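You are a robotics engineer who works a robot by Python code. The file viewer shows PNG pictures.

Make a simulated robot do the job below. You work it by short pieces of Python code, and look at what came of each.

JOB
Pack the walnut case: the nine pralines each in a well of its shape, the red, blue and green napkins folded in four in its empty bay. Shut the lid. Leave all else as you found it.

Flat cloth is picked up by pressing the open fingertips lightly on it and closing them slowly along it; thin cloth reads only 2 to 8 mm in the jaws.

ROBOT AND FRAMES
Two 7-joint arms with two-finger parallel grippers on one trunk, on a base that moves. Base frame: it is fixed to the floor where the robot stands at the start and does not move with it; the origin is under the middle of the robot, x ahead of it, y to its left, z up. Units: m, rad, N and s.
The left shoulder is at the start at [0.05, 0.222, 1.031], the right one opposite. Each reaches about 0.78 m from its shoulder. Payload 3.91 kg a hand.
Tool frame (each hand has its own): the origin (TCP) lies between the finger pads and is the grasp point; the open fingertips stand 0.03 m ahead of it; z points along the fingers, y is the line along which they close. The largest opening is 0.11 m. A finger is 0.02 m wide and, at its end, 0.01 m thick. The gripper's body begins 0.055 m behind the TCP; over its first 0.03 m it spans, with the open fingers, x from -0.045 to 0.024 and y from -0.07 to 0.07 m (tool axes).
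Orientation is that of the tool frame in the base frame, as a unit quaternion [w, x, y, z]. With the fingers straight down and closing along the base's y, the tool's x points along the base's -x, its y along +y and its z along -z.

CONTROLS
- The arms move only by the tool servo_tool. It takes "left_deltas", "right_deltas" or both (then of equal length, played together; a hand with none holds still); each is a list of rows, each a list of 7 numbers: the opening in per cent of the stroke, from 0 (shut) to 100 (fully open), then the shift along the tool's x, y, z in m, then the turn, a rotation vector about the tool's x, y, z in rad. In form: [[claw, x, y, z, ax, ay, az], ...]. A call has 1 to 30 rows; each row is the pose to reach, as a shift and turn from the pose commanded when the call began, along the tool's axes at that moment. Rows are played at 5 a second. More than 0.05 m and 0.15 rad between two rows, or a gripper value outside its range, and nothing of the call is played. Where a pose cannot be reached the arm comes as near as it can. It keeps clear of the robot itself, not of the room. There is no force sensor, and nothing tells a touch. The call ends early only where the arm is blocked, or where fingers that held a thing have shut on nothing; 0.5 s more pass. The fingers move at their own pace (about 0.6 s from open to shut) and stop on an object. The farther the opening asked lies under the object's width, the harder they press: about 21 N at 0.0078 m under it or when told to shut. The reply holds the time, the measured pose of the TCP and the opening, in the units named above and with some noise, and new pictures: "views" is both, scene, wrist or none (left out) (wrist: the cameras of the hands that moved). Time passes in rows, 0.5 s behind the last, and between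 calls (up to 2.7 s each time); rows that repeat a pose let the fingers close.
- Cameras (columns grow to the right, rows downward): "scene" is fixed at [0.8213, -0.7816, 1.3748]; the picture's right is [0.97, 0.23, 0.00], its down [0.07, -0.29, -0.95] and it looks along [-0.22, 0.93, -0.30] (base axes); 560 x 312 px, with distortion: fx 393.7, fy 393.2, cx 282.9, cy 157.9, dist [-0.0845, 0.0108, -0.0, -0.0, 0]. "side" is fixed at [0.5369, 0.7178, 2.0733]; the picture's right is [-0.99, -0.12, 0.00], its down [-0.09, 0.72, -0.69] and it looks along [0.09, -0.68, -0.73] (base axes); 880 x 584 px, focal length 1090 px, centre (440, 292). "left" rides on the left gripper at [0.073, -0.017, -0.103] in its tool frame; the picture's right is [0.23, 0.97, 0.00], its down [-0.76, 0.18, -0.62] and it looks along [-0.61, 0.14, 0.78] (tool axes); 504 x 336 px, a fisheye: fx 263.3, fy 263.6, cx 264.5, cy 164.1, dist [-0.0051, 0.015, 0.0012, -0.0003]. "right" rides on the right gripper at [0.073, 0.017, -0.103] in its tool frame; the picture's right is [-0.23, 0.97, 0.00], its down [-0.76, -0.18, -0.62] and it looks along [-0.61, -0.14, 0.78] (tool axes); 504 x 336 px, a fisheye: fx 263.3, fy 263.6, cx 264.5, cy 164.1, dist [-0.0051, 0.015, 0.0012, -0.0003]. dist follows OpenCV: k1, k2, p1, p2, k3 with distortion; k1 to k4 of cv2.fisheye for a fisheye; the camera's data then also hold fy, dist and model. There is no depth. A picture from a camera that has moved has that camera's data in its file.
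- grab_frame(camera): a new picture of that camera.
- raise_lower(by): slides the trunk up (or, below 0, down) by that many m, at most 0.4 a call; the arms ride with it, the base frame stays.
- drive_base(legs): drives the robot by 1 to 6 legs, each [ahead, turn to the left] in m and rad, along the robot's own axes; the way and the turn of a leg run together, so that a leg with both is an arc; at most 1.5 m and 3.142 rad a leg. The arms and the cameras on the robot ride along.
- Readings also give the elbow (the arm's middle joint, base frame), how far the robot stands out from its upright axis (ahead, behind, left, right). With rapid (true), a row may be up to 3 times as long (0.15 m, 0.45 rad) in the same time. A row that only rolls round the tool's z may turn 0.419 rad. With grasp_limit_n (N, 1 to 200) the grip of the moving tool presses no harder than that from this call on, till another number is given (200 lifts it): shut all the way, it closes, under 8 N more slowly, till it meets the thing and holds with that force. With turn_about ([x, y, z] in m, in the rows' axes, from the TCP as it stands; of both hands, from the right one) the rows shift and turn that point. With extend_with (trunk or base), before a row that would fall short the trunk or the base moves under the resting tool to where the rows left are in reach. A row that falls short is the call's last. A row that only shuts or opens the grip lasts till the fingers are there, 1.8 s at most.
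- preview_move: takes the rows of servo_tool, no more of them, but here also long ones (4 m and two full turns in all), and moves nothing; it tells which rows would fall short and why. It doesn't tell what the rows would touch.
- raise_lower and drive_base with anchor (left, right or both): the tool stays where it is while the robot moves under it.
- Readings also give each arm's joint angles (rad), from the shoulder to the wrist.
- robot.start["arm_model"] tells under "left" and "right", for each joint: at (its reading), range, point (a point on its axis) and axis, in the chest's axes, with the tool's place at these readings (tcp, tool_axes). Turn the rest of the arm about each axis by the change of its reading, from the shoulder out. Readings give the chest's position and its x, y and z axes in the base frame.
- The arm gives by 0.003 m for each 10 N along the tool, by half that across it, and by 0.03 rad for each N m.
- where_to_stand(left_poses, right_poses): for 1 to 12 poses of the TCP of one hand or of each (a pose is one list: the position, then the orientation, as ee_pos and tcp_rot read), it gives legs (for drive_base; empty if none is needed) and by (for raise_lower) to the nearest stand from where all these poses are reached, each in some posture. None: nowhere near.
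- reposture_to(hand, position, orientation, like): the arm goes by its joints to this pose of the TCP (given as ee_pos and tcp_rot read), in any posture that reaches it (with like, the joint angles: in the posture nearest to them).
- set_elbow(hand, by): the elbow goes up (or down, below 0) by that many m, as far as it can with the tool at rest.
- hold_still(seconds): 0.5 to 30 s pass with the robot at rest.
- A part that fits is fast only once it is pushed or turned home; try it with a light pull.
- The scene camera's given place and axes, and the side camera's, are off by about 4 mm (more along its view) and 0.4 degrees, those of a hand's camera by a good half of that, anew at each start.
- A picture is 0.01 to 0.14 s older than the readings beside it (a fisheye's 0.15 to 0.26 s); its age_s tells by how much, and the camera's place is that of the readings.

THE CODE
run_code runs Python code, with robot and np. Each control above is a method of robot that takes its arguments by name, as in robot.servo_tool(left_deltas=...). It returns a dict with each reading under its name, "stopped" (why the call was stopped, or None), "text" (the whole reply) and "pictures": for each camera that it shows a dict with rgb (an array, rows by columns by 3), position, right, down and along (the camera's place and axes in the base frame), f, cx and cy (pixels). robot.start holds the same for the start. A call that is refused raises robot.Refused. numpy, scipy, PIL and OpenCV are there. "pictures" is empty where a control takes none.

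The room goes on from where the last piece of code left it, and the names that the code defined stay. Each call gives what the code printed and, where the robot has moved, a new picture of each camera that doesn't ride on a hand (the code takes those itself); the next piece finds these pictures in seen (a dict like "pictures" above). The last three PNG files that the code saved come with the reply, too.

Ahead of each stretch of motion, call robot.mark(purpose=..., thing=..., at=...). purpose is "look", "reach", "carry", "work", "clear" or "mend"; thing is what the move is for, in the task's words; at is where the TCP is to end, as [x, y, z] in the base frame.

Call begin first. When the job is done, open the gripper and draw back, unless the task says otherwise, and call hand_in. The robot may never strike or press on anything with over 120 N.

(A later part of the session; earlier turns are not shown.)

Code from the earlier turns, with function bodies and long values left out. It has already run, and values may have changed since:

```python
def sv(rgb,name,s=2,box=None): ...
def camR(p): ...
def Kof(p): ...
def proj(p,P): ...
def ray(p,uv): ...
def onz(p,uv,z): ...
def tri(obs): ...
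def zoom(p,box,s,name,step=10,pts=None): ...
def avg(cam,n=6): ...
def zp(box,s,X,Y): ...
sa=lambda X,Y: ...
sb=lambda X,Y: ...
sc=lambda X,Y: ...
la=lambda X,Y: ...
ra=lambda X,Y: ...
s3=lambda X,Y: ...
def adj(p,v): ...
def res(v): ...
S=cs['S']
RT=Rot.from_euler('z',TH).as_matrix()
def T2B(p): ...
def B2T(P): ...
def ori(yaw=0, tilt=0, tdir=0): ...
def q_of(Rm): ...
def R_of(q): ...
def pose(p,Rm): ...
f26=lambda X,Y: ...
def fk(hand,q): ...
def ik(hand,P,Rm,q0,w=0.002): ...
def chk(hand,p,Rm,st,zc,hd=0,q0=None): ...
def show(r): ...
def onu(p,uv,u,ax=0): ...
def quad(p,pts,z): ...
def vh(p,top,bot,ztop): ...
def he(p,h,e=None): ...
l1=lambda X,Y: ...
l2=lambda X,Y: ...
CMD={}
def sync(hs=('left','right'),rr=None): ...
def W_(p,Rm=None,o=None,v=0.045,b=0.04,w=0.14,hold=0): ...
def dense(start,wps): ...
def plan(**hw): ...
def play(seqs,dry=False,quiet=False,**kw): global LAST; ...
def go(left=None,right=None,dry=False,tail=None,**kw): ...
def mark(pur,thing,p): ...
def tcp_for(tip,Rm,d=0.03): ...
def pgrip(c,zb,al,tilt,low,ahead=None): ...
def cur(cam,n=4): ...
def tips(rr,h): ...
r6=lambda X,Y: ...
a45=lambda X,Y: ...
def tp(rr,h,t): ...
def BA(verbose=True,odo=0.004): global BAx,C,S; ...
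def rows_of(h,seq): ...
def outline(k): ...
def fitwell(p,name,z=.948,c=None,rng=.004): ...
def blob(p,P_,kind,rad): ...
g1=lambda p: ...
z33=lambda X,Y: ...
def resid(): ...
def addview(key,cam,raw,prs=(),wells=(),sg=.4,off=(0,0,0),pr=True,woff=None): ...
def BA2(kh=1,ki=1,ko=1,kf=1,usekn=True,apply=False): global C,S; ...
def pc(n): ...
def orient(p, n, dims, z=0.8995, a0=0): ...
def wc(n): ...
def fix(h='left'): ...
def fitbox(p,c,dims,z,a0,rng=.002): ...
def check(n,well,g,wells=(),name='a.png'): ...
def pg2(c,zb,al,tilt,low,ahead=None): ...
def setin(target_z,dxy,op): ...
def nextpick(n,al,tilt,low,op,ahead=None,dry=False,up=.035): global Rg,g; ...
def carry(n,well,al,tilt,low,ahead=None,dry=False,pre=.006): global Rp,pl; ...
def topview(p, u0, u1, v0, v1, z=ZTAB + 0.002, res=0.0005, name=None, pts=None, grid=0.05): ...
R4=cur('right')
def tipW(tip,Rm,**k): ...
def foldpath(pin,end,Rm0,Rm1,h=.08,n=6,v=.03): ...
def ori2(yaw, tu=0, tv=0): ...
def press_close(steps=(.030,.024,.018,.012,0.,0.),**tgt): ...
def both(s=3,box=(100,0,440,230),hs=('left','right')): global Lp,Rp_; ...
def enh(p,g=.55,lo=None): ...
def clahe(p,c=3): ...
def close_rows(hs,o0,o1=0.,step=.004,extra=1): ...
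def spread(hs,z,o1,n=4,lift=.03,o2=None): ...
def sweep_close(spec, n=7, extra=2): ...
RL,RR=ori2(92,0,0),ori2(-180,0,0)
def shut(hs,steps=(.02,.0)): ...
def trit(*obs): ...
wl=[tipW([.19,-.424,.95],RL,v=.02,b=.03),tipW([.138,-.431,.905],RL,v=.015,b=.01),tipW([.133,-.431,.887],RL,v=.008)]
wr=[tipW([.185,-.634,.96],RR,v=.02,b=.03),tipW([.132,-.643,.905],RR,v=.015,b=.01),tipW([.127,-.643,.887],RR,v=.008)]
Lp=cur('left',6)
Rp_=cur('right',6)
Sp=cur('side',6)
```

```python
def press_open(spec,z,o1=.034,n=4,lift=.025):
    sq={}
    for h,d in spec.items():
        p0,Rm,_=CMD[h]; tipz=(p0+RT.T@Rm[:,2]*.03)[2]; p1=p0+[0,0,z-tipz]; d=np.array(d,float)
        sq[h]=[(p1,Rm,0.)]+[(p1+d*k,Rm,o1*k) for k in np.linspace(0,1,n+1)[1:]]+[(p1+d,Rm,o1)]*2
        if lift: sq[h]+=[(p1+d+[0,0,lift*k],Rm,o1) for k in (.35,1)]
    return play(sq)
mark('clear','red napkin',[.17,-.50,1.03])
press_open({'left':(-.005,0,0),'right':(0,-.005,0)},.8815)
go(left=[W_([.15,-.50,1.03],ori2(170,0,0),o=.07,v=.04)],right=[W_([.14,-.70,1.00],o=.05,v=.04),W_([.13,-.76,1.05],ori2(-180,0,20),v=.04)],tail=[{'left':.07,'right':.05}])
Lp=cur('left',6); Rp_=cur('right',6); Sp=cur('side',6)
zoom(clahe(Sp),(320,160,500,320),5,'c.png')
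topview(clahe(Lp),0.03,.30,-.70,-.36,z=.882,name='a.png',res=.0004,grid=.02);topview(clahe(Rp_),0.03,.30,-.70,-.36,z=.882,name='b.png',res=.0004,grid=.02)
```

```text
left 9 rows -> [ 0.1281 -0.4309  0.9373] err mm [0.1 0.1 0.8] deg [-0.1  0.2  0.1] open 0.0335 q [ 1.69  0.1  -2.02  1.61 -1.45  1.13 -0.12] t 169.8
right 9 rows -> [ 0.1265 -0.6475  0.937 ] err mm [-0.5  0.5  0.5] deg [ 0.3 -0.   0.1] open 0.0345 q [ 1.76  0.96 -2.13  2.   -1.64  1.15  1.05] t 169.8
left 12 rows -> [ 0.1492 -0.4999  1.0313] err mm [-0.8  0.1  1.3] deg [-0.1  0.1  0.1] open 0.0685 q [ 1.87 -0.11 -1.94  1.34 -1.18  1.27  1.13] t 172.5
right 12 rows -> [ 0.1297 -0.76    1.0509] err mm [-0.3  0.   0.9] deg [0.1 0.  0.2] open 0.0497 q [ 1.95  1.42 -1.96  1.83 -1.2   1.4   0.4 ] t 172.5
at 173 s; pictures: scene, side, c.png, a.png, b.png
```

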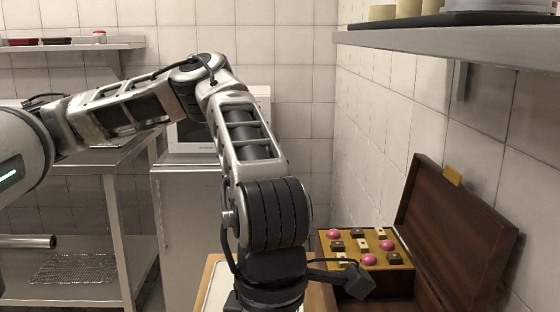

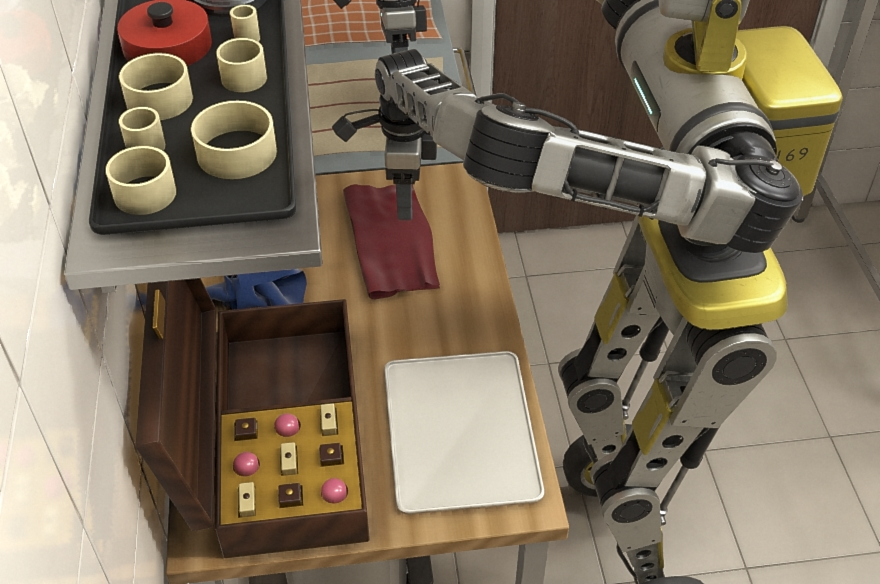

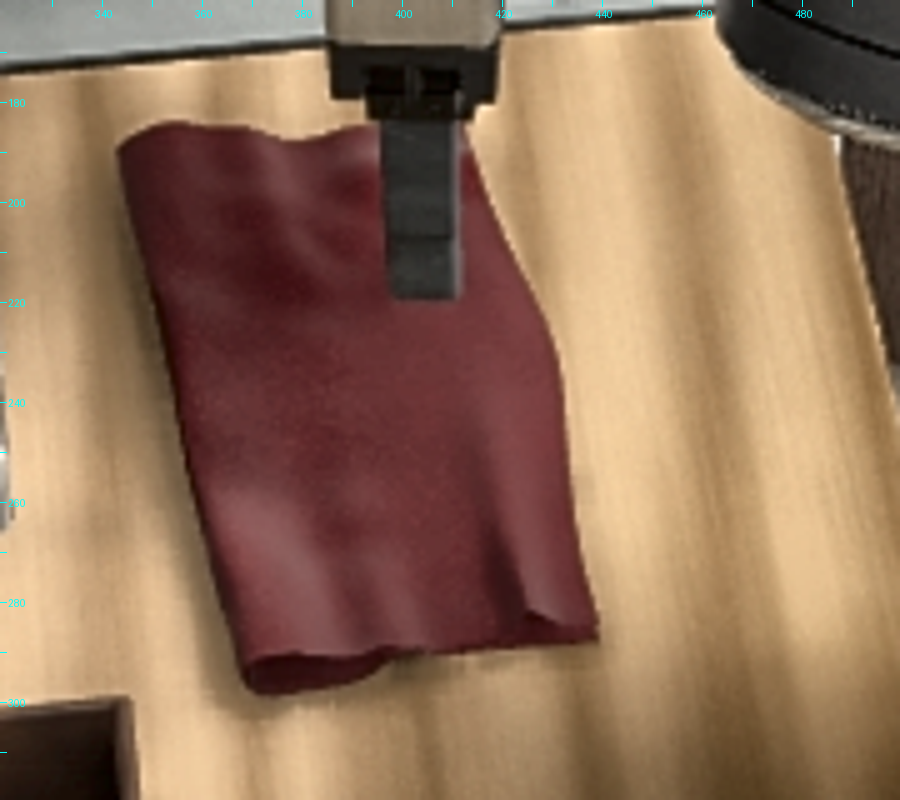

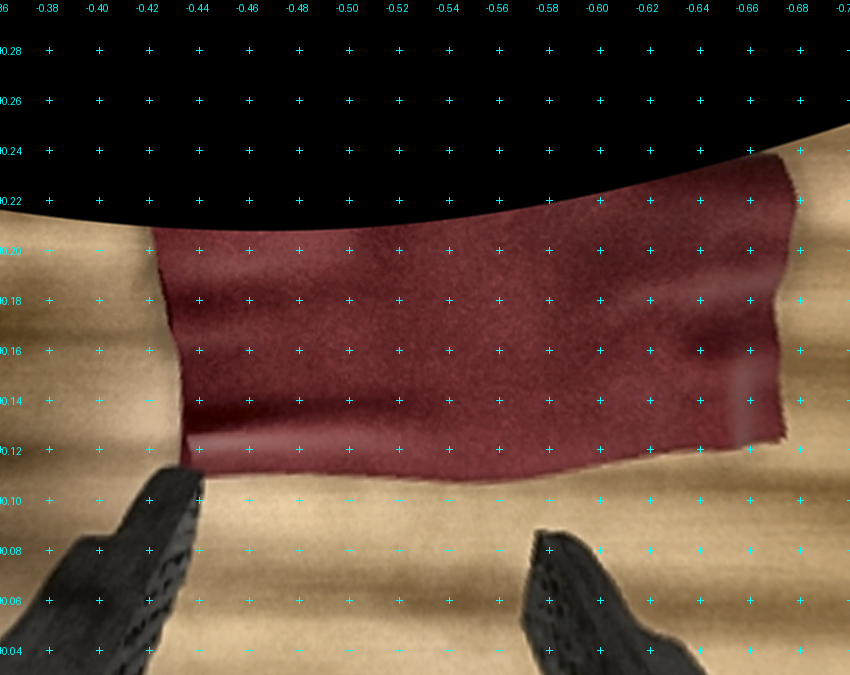

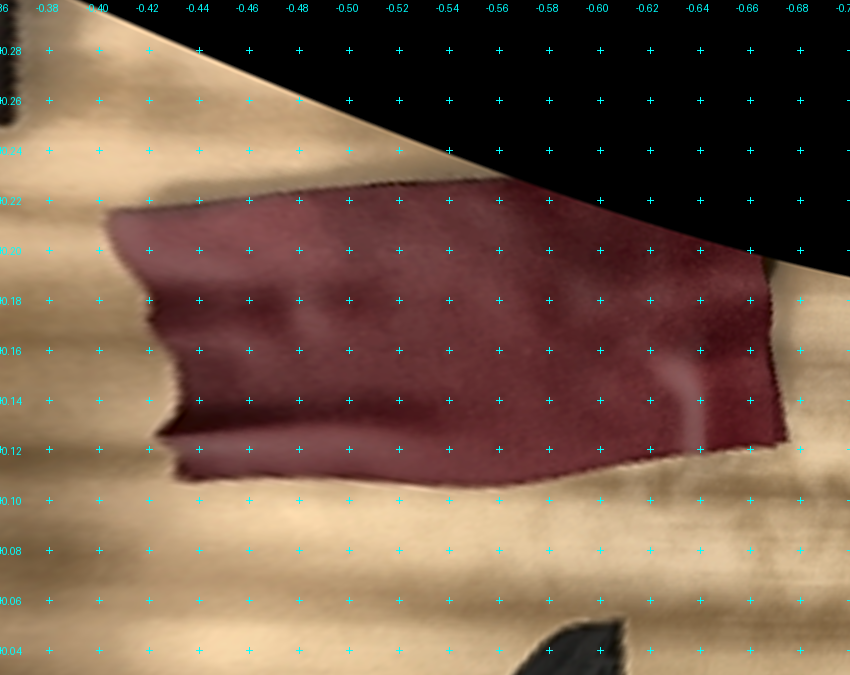

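```python
RL=ori2(185,2,0); pL=np.array([.174,-.548,.8795])
wl=[tipW(pL+[0,0,.03],RL,o=.062,v=.035,b=.015),tipW(pL,RL,v=.01)]
mark('reach','red napkin',tcp_for(pL,RL))
go(left=wl)
shut(('left',),(.045,.028,.012,0.))
Lp=cur('left',6); Rp_=cur('right',6); Sp=cur('side',6)
zoom(clahe(Sp),(320,160,500,320),5,'c.png'); zoom(clahe(Lp),(0,0,504,240),2.2,'a.png'); zoom(clahe(Rp_),(0,0,300,200),3.6,'b.png')
```

```text
left 8 rows -> [ 0.173  -0.5481  0.9118] err mm [ 0.1 -0.1  2.3] deg [ 0.1  0.  -0.1] open 0.0616 q [ 1.52 -0.34 -2.01  0.93 -1.38  1.2   1.3 ] t 175.0
left 4 rows -> [ 0.1726 -0.5487  0.9123] err mm [-0.4 -0.7  2.8] deg [ 0.1 -0.1 -0.1] open 0.0085 q [ 1.52 -0.34 -2.01  0.93 -1.38  1.2   1.31] t 177.4
at 177 s; pictures: scene, side, c.png, a.png, b.png
```

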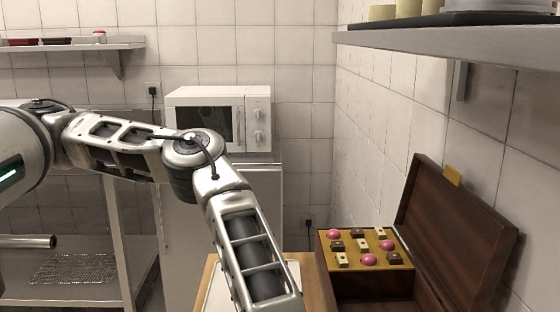

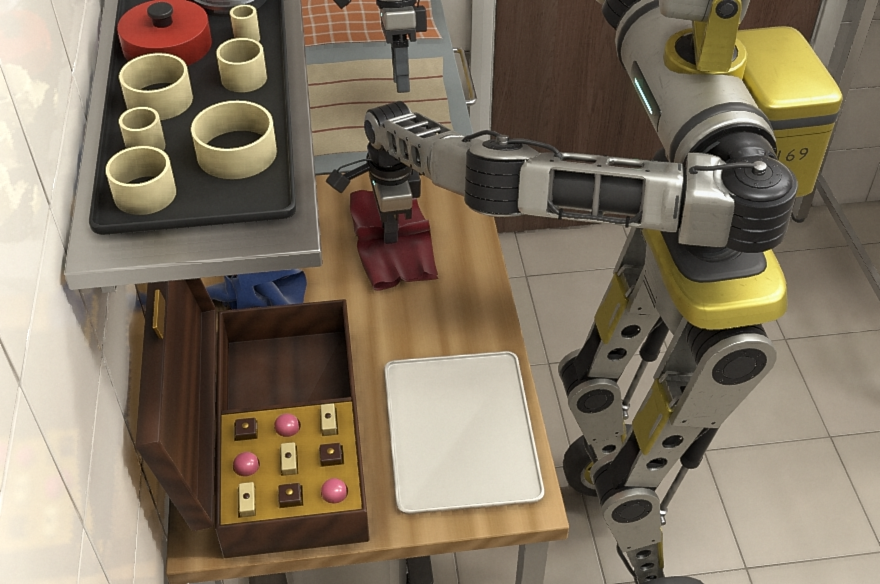

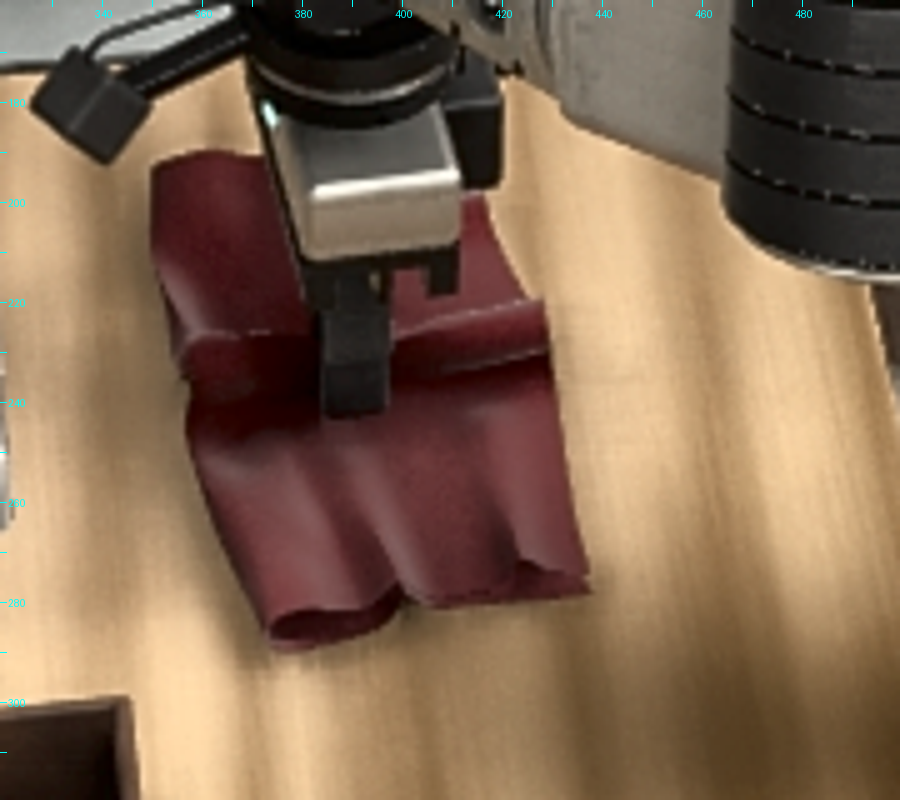

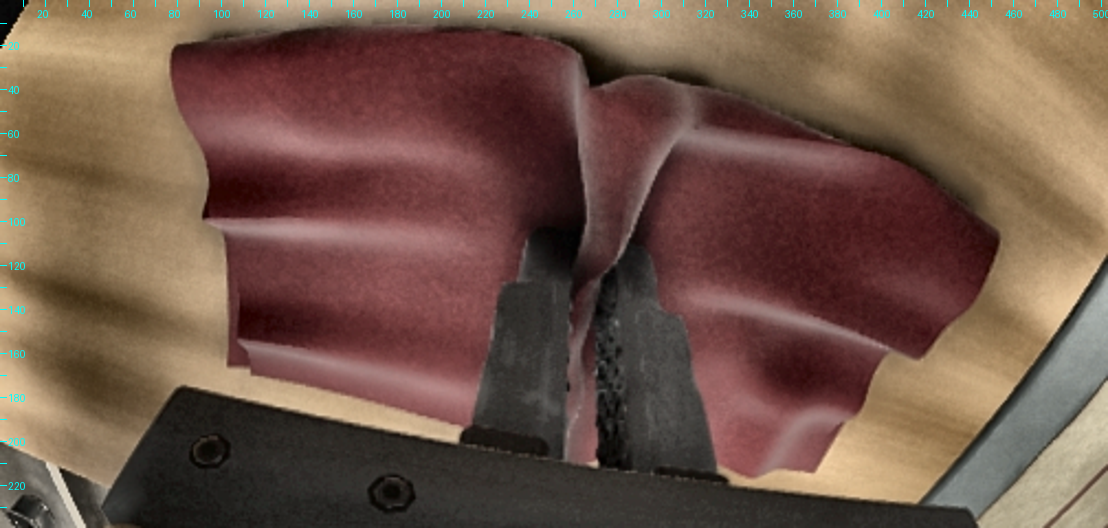

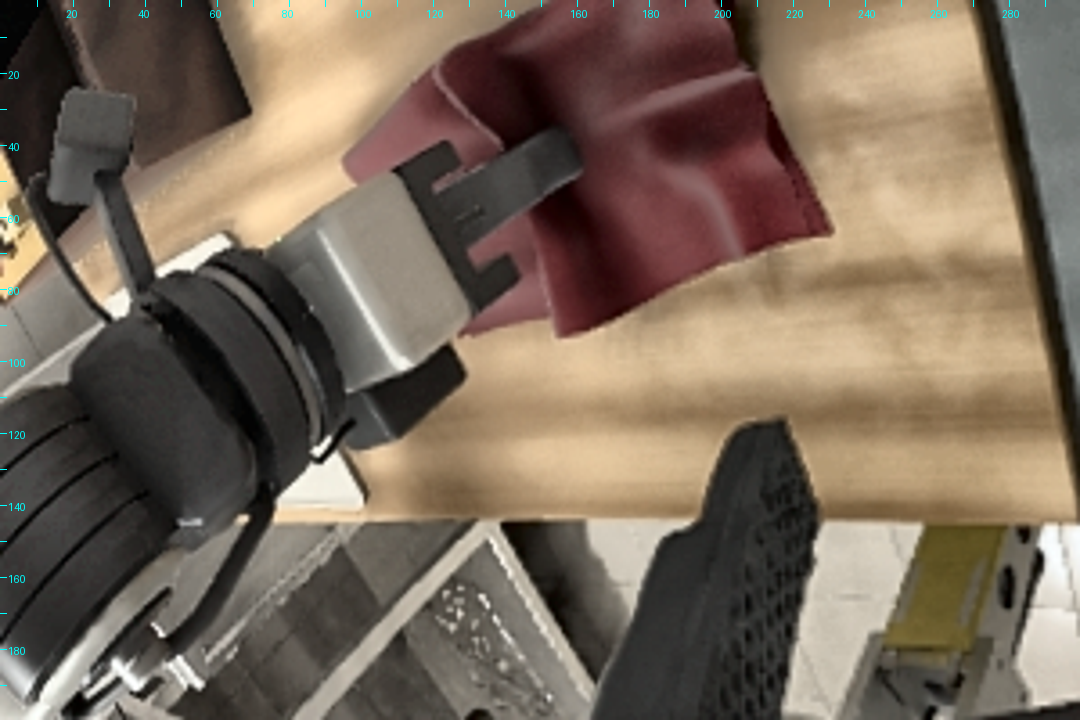

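```python
mark('carry','red napkin',[.345,-.236,.925])
RL=ori2(182,5,0)
go(left=[tipW([.175,-.548,.91],ori2(185,2,0),v=.015,b=.02),tipW([.19,-.53,1.00],RL,v=.03,b=.03),tipW([.235,-.45,1.03],RL,v=.03)],tail=[0.])
Lp=cur('left',6); Rp_=cur('right',6); Sp=cur('side',6)
zoom(clahe(Sp),(290,160,450,320),5,'c.png'); zoom(clahe(Lp),(0,0,504,240),2.2,'a.png'); zoom(clahe(Rp_),(0,0,300,200),3.6,'b.png')
```

```text
left 11 rows -> [ 0.2319 -0.45    1.0616] err mm [-0.5  0.   1.7] deg [-0.1 -0.1 -0.2] open 0.0077 q [ 1.82 -0.01 -1.86  1.17 -1.3   1.37  1.12] t 179.8
at 181 s; pictures: scene, side, c.png, a.png, b.png
```

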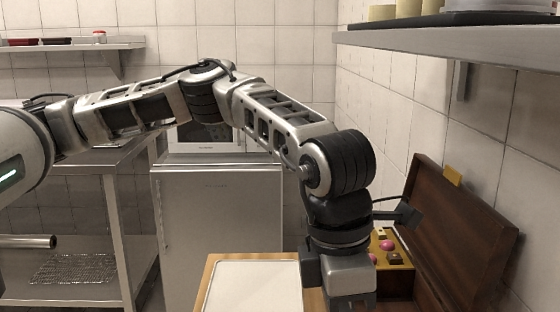

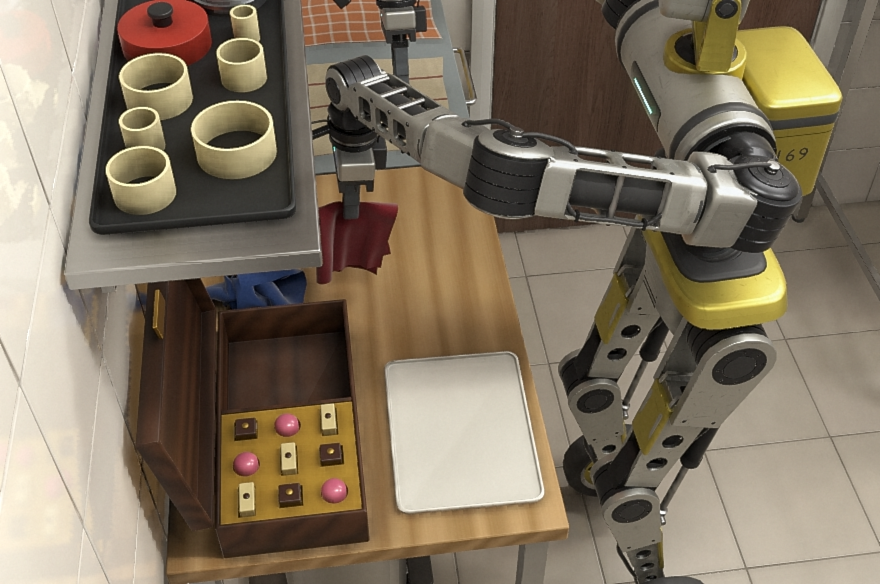

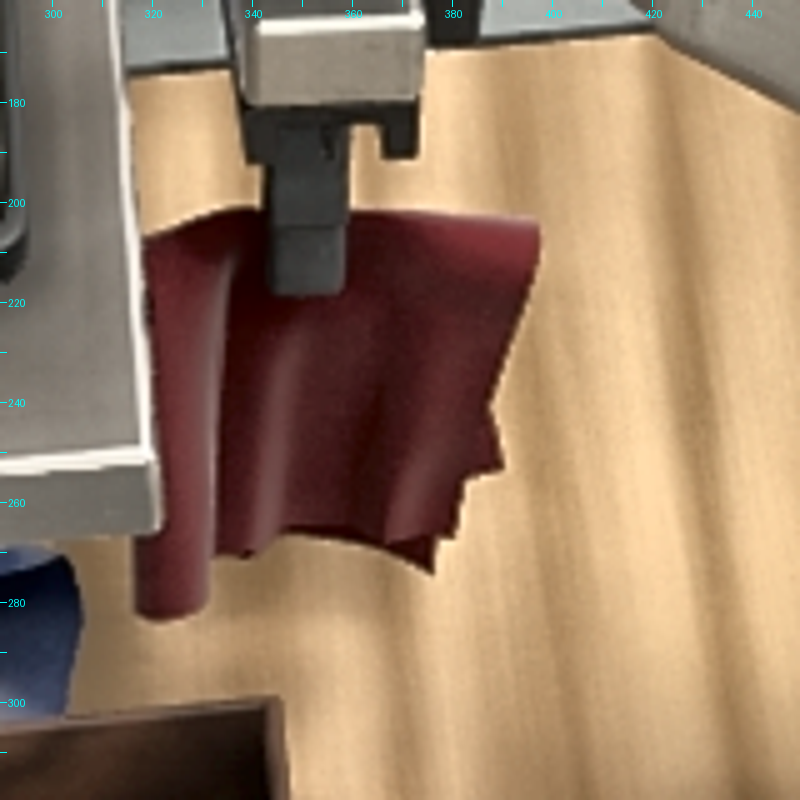

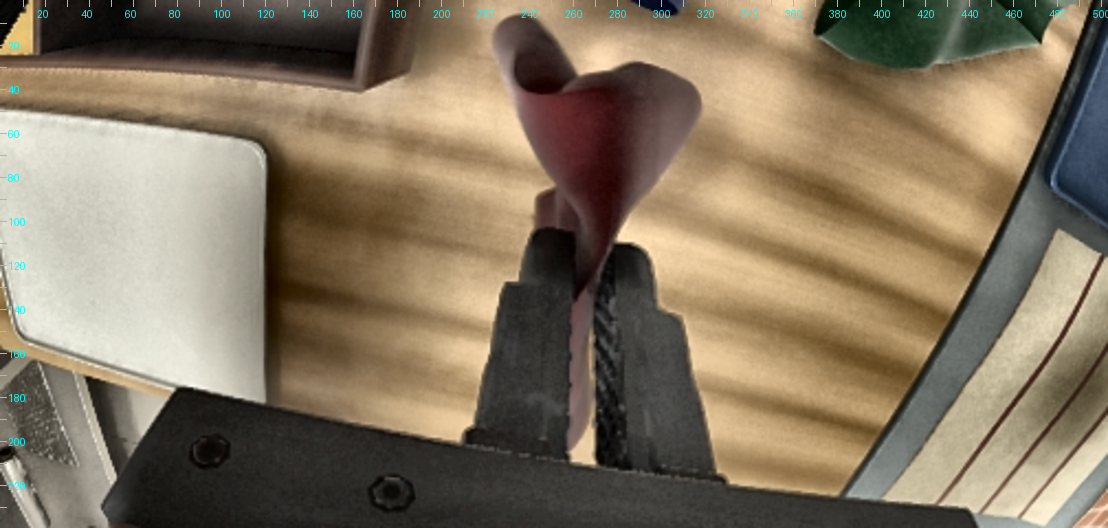

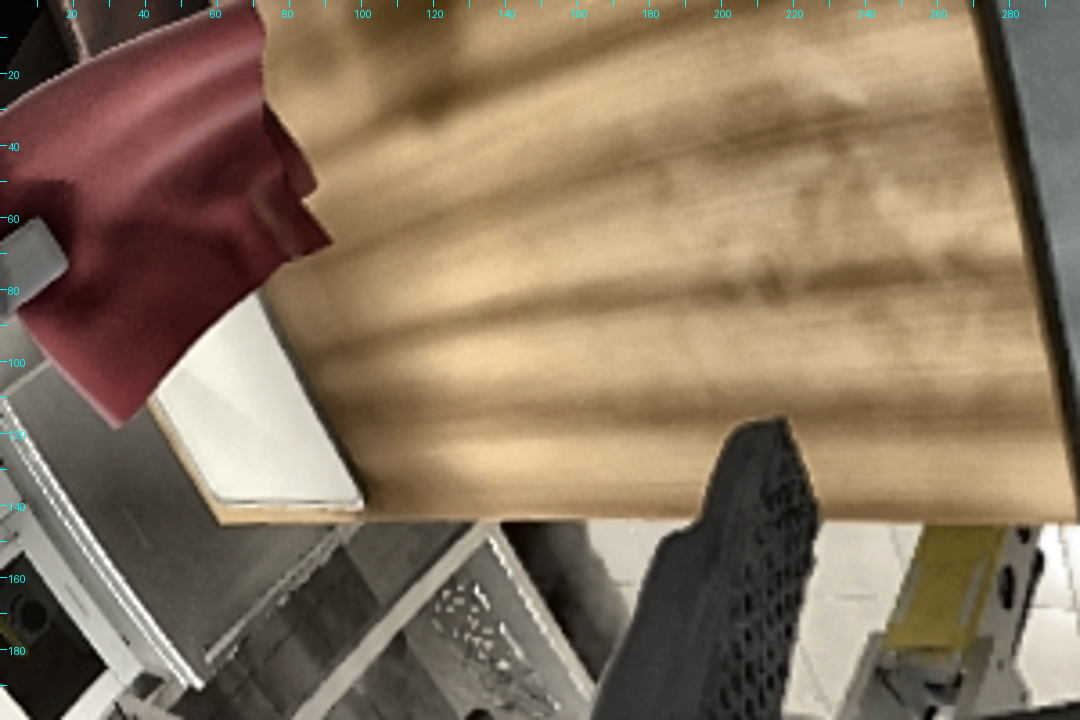

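```python
RB=ori2(180,7,0)
wl=[tipW([.348,-.415,1.045],RB,v=.03,b=.025),tipW([.348,-.365,1.012],RB,v=.02,b=.02),tipW([.348,-.305,.98],RB,v=.018,b=.03),tipW([.348,-.258,.925],RB,v=.015,b=.02),tipW([.348,-.236,.899],RB,v=.01)]
rr=go(left=wl,dry=True)
if 'every row' in rr['text']:
    go(left=wl,tail=[0.])
    Lp=cur('left',6); Sp=cur('side',6); Cp=cur('scene',6)
    zoom(enh(Sp),(200,270,380,430),5,'c.png'); zoom(enh(Lp),(0,0,504,240),2.2,'a.png'); zoom(enh(Cp),(300,220,480,312),5,'b.png')
```

```text
20 rows; every row is in reach
left 21 rows -> [ 0.3442 -0.2358  0.9295] err mm [-0.1  0.2  0.7] deg [-0.1 -0.   0.1] open 0.0077 q [ 1.51  0.25 -1.92  0.76 -1.4   1.17  0.48] t 184.9
at 185 s; pictures: scene, side, c.png, a.png, b.png
```

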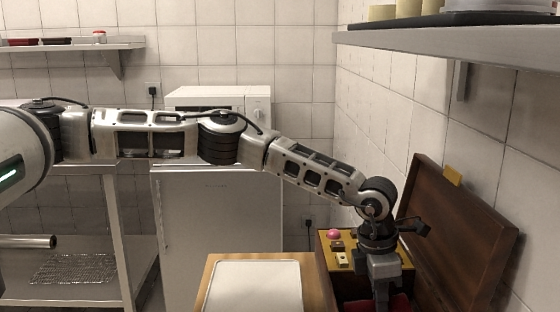

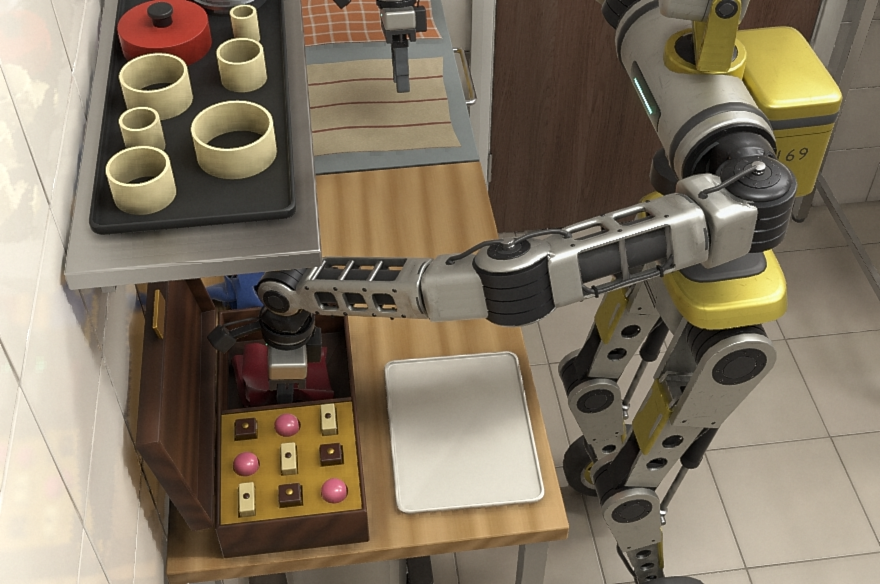

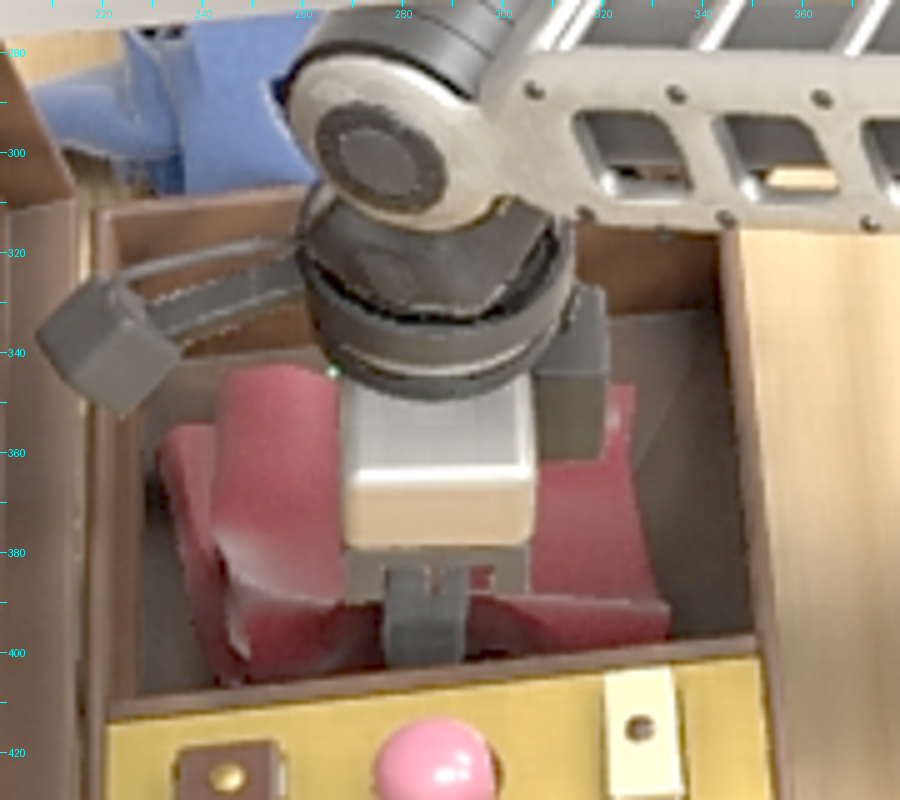

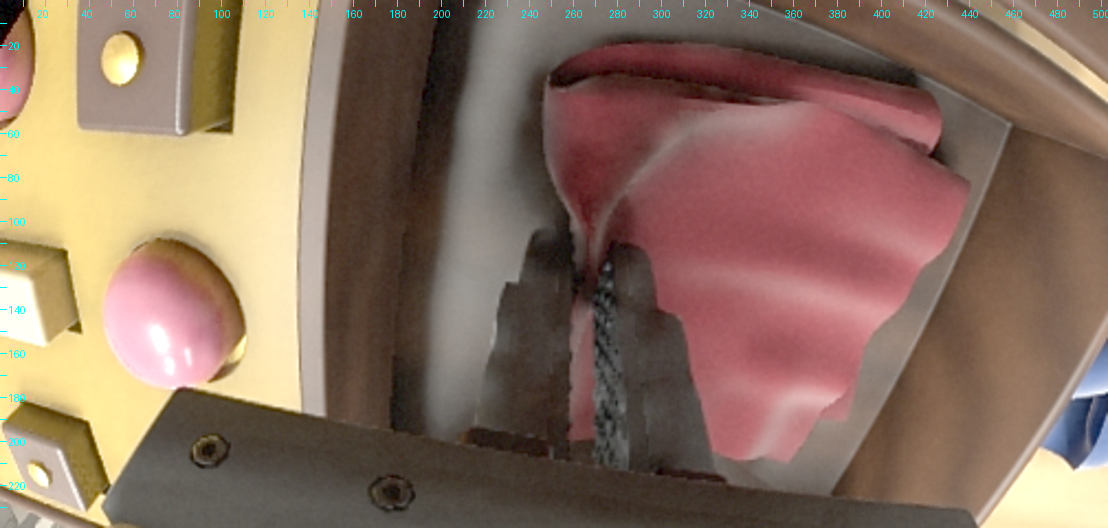

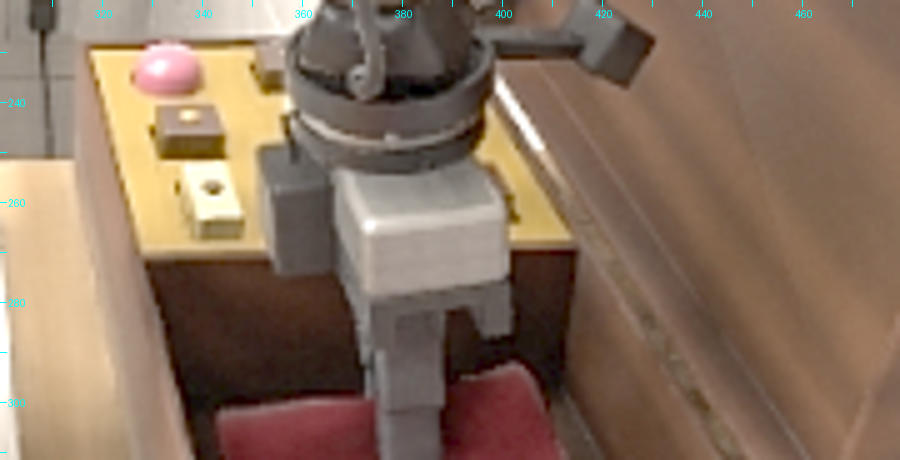

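```python
mark('clear','red napkin',[.33,-.27,1.04])
c0=CMD['left'][0]
go(left=[W_(c0+[0,.008,.001],o=.024,v=.003,b=0),W_(c0+[0,.016,.014],v=.007,b=.005),W_(c0+[0,.012,.07],v=.03,b=.02),W_([.31,-.27,1.05],ori2(180,12,0),o=.05,v=.035)],tail=[.05])
Lp=cur('left',6); Sp=cur('side',6); Cp=cur('scene',6)
zoom(enh(Sp),(200,270,380,430),5,'c.png'); zoom(enh(Lp),(0,0,504,240),2.2,'a.png'); zoom(enh(Cp),(300,220,480,312),5,'b.png')
```

```text
left 12 rows -> [ 0.3095 -0.2699  1.0511] err mm [-0.5  0.1  1.1] deg [-0.1  0.3  0.1] open 0.05 q [ 1.81  0.38 -1.94  1.22 -1.41  1.24  0.78] t 187.5
at 188 s; pictures: scene, side, c.png, a.png, b.png
```

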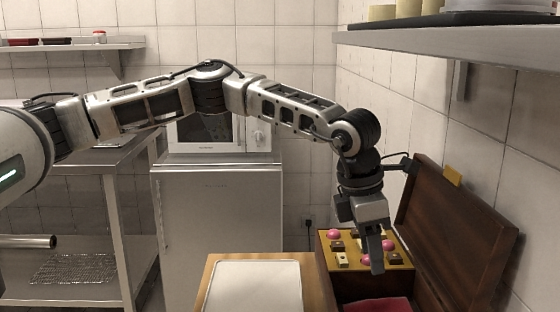

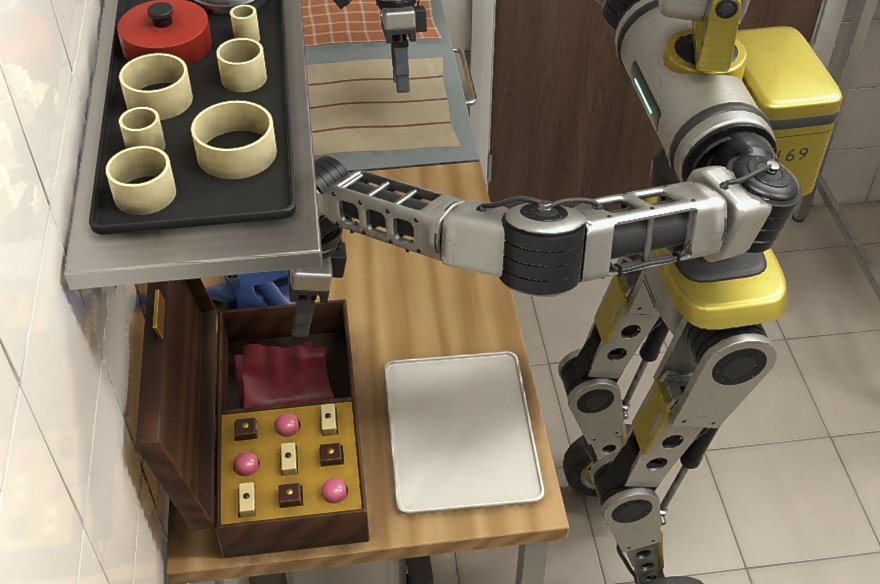

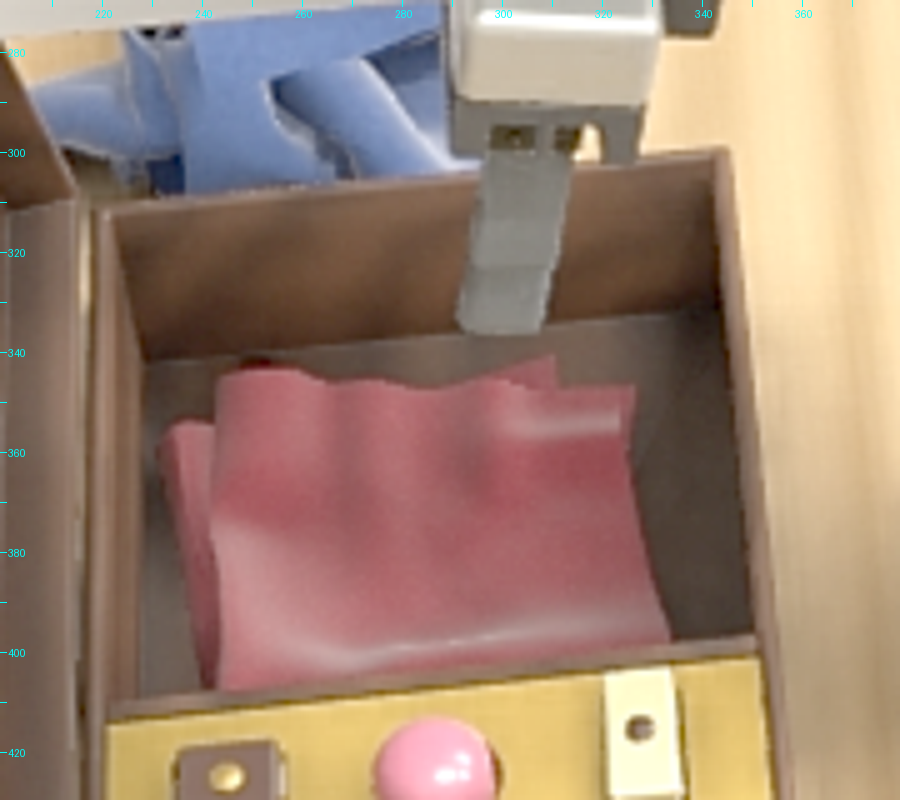

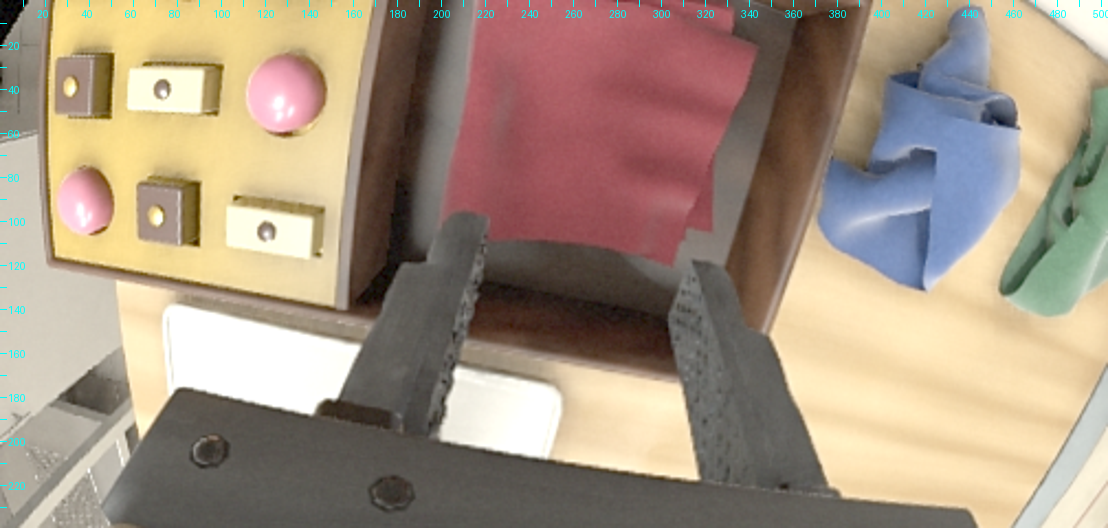

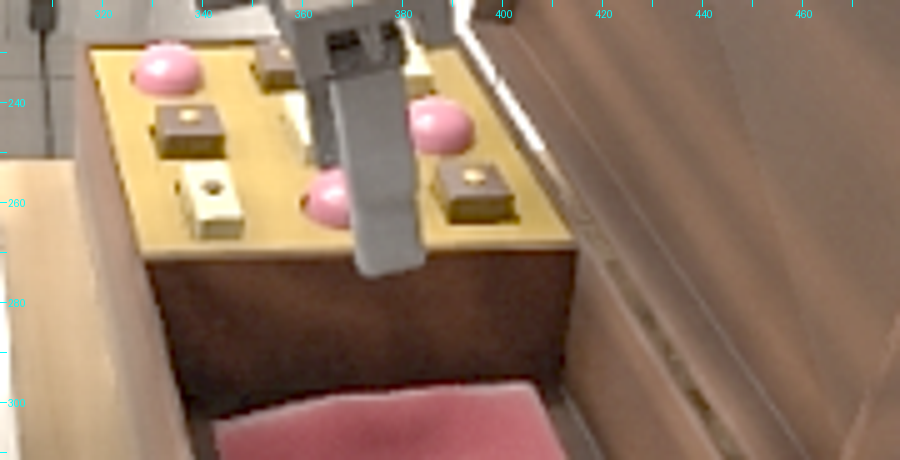

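```python
Lb0=cur('left',10); Rb0=cur('right',10); Sb0=cur('side',10)
zoom(enh(Lb0,.7),(360,0,504,150),7,'a.png'); zoom(enh(Sb0,.7),(195,260,320,315),8,'c.png'); zoom(enh(R4,.7),(240,105,390,205),7,'b.png')
```

```text
at 188 s; pictures: a.png, c.png, b.png
```

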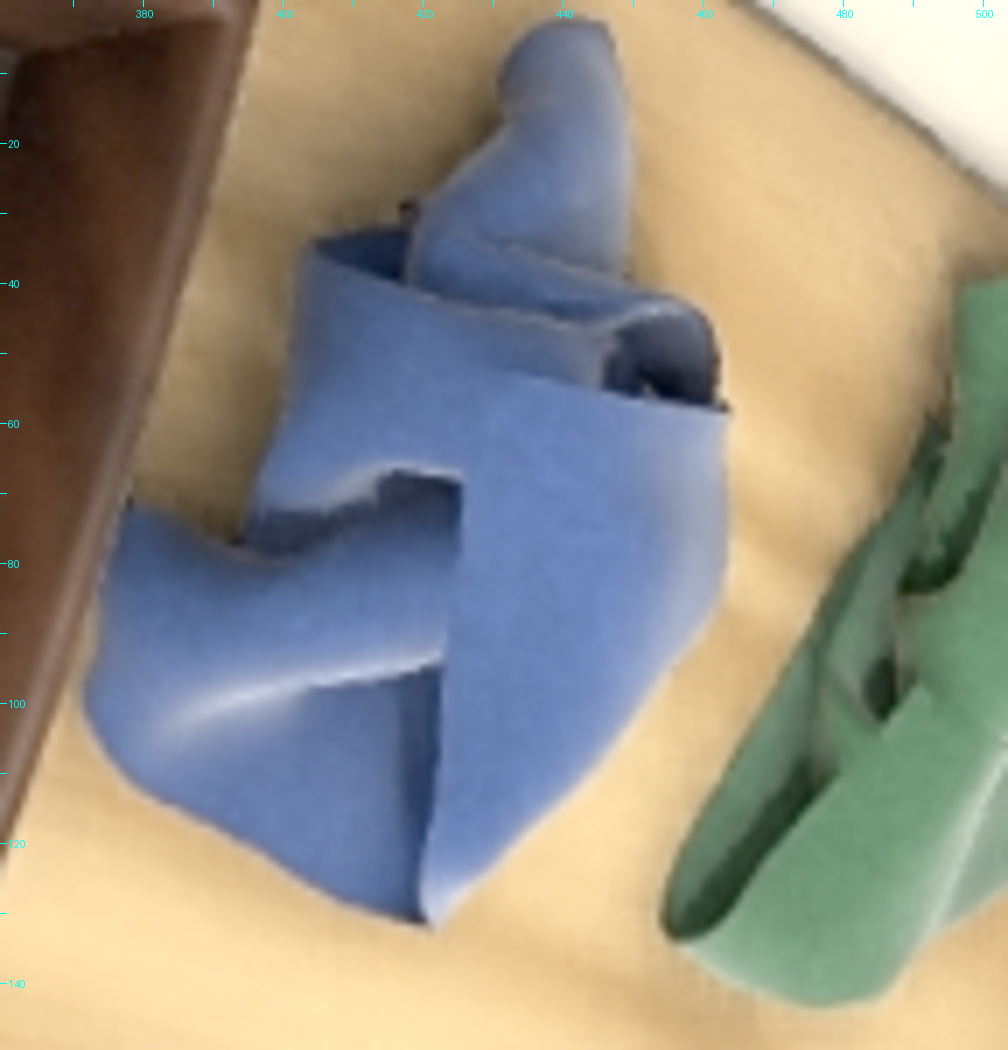

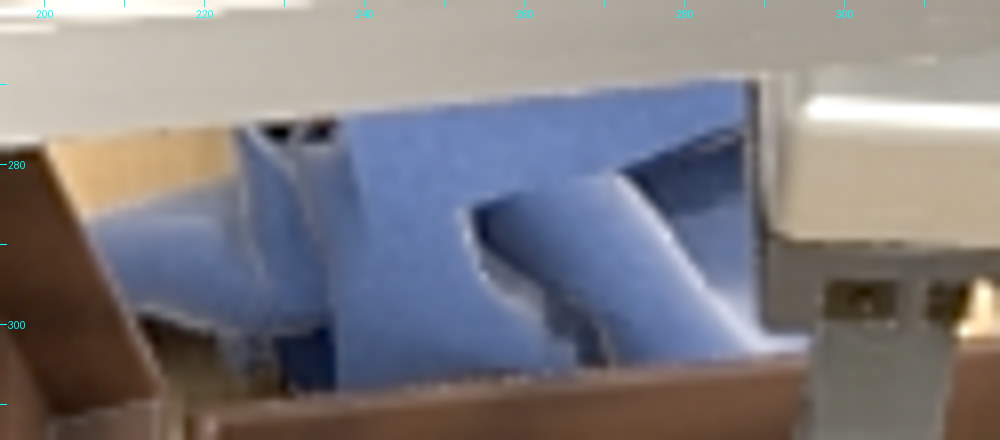

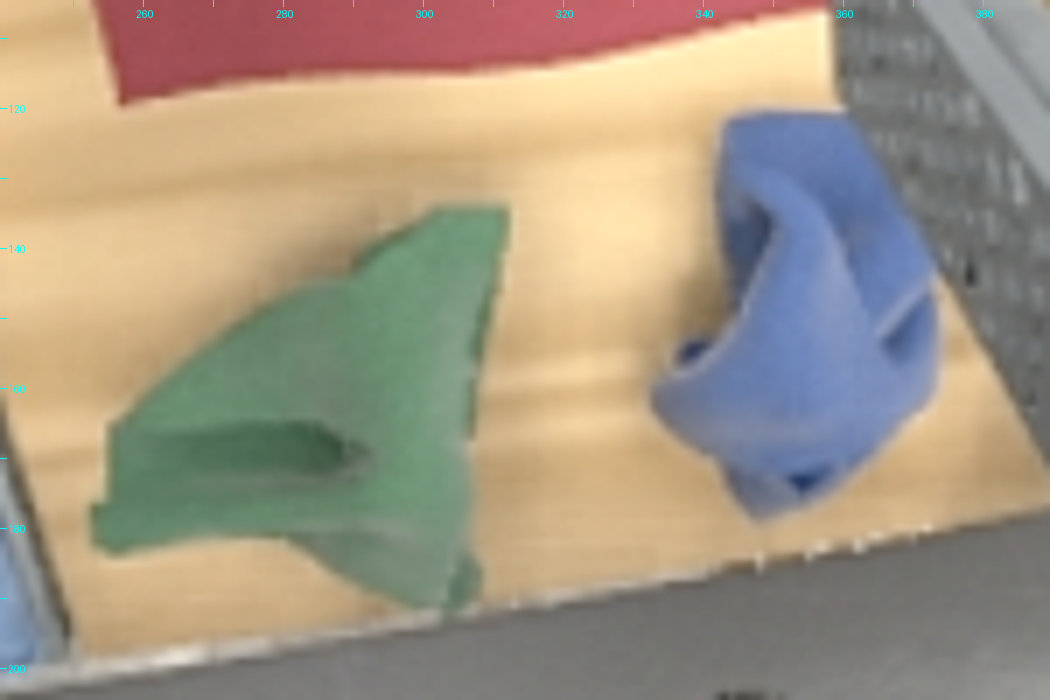

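```python
lb=lambda X,Y: zp((360,0),7,X,Y); sbb=lambda X,Y: zp((195,260),8,X,Y); rb=lambda X,Y: zp((240,105),7,X,Y)
print('notch',trit((Lb0,lb(461,476)),(Sb0,sbb(470,208))))
print('edge x ridge',trit((Lb0,lb(443,655)),(Sb0,sbb(618,173))))
print('near tip',trit((Lb0,lb(430,925)),(S,s3(372,813))),trit((Lb0,lb(430,925)),(R4,rb(728,120))))
print('right tip',trit((Lb0,lb(728,408)),(R4,rb(654,400))))
print('far tip',trit((Lb0,lb(570,22)),(R4,rb(765,518))))
# epipolar points of the ridge seen from the left camera, drawn in the right camera's view
pts=[]
for X,Y in ((728,570),(660,700),(560,810)):
    for z in (.90,.92,.94,.96):
        Pq=onz(Lb0,lb(X,Y),z)[0]; pts.append(proj(R4,Pq)[0]); print((X,Y),B2T(Pq).round(3))
zoom(enh(R4,.7),(320,110,390,190),12,'b.png',pts=pts)
```

```text
notch (array([ 0.3843, -0.4334,  0.919 ]), np.float64(0.7))
edge x ridge (array([ 0.3577, -0.4517,  0.9056]), np.float64(0.3))
near tip (array([ 0.3106, -0.486 ,  0.887 ]), np.float64(0.2)) (array([ 0.3085, -0.4793,  0.8903]), np.float64(2.7))
right tip (array([ 0.4178, -0.5061,  0.8877]), np.float64(4.4))
far tip (array([ 0.479 , -0.4618,  0.8776]), np.float64(1.1))
(728, 570) [ 0.394 -0.514  0.9  ]
(728, 570) [ 0.392 -0.494  0.92 ]
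(728, 570) [ 0.389 -0.474  0.94 ]
(728, 570) [ 0.386 -0.454  0.96 ]
(660, 700) [ 0.367 -0.508  0.9  ]
(660, 700) [ 0.366 -0.489  0.92 ]
(660, 700) [ 0.365 -0.469  0.94 ]
(660, 700) [ 0.365 -0.45   0.96 ]
(560, 810) [ 0.341 -0.494  0.9  ]
(560, 810) [ 0.342 -0.476  0.92 ]
(560, 810) [ 0.343 -0.457  0.94 ]
(560, 810) [ 0.345 -0.439  0.96 ]
at 188 s; pictures: b.png
```

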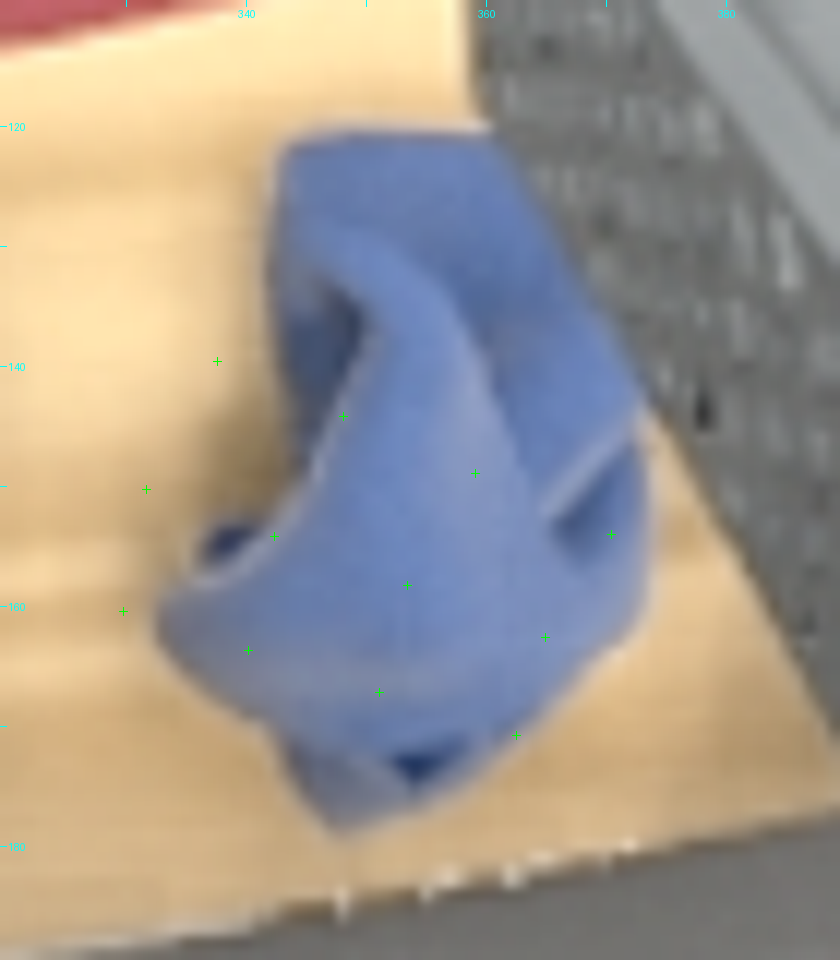

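```python
RW=ori2(90,0,-80); RG=ori2(-185,22,0)
gb=np.array([.338,-.478,.897])
wl=[W_([.22,-.28,1.07],ori2(140,5,-30),.06),tipW([.12,-.33,1.03],RW,o=.06)]
wr=[W_([.22,-.60,1.04],ori2(-183,12,8),.046),tipW(gb+[-.015,0,.06],RG,o=.046)]
rr=go(left=wl,right=wr,dry=True)
if 'every row' in rr['text']:
    mark('reach','blue napkin',tcp_for(gb,RG))
    go(left=wl,right=wr)
    Rp_=cur('right',8); Lp=cur('left',4)
    tipsG=[T2B(gb)+RG@np.array([x,y,0]) for y in (-.023,.023) for x in (-.01,.01)]
    zoom(enh(Rp_,.7),(120,0,420,220),3.6,'a.png',pts=proj(Rp_,tipsG)); sv(Lp['rgb'],'b.png')
```

```text
16 rows; every row is in reach
left 16 rows -> [ 0.1196 -0.3008  1.0366] err mm [-0.4 -0.3  1.4] deg [-0.1  0.1 -0.1] open 0.06 q [ 0.88  1.06 -1.22  1.84 -0.47  0.84 -1.63] t 191.2
right 16 rows -> [ 0.3106 -0.4775  0.985 ] err mm [-1.2  0.5  0.2] deg [-0.1  0.3 -0.1] open 0.0467 q [ 1.73  0.28 -2.03  1.34 -1.69  1.03  1.26] t 191.2
at 191 s; pictures: scene, side, a.png, b.png
```

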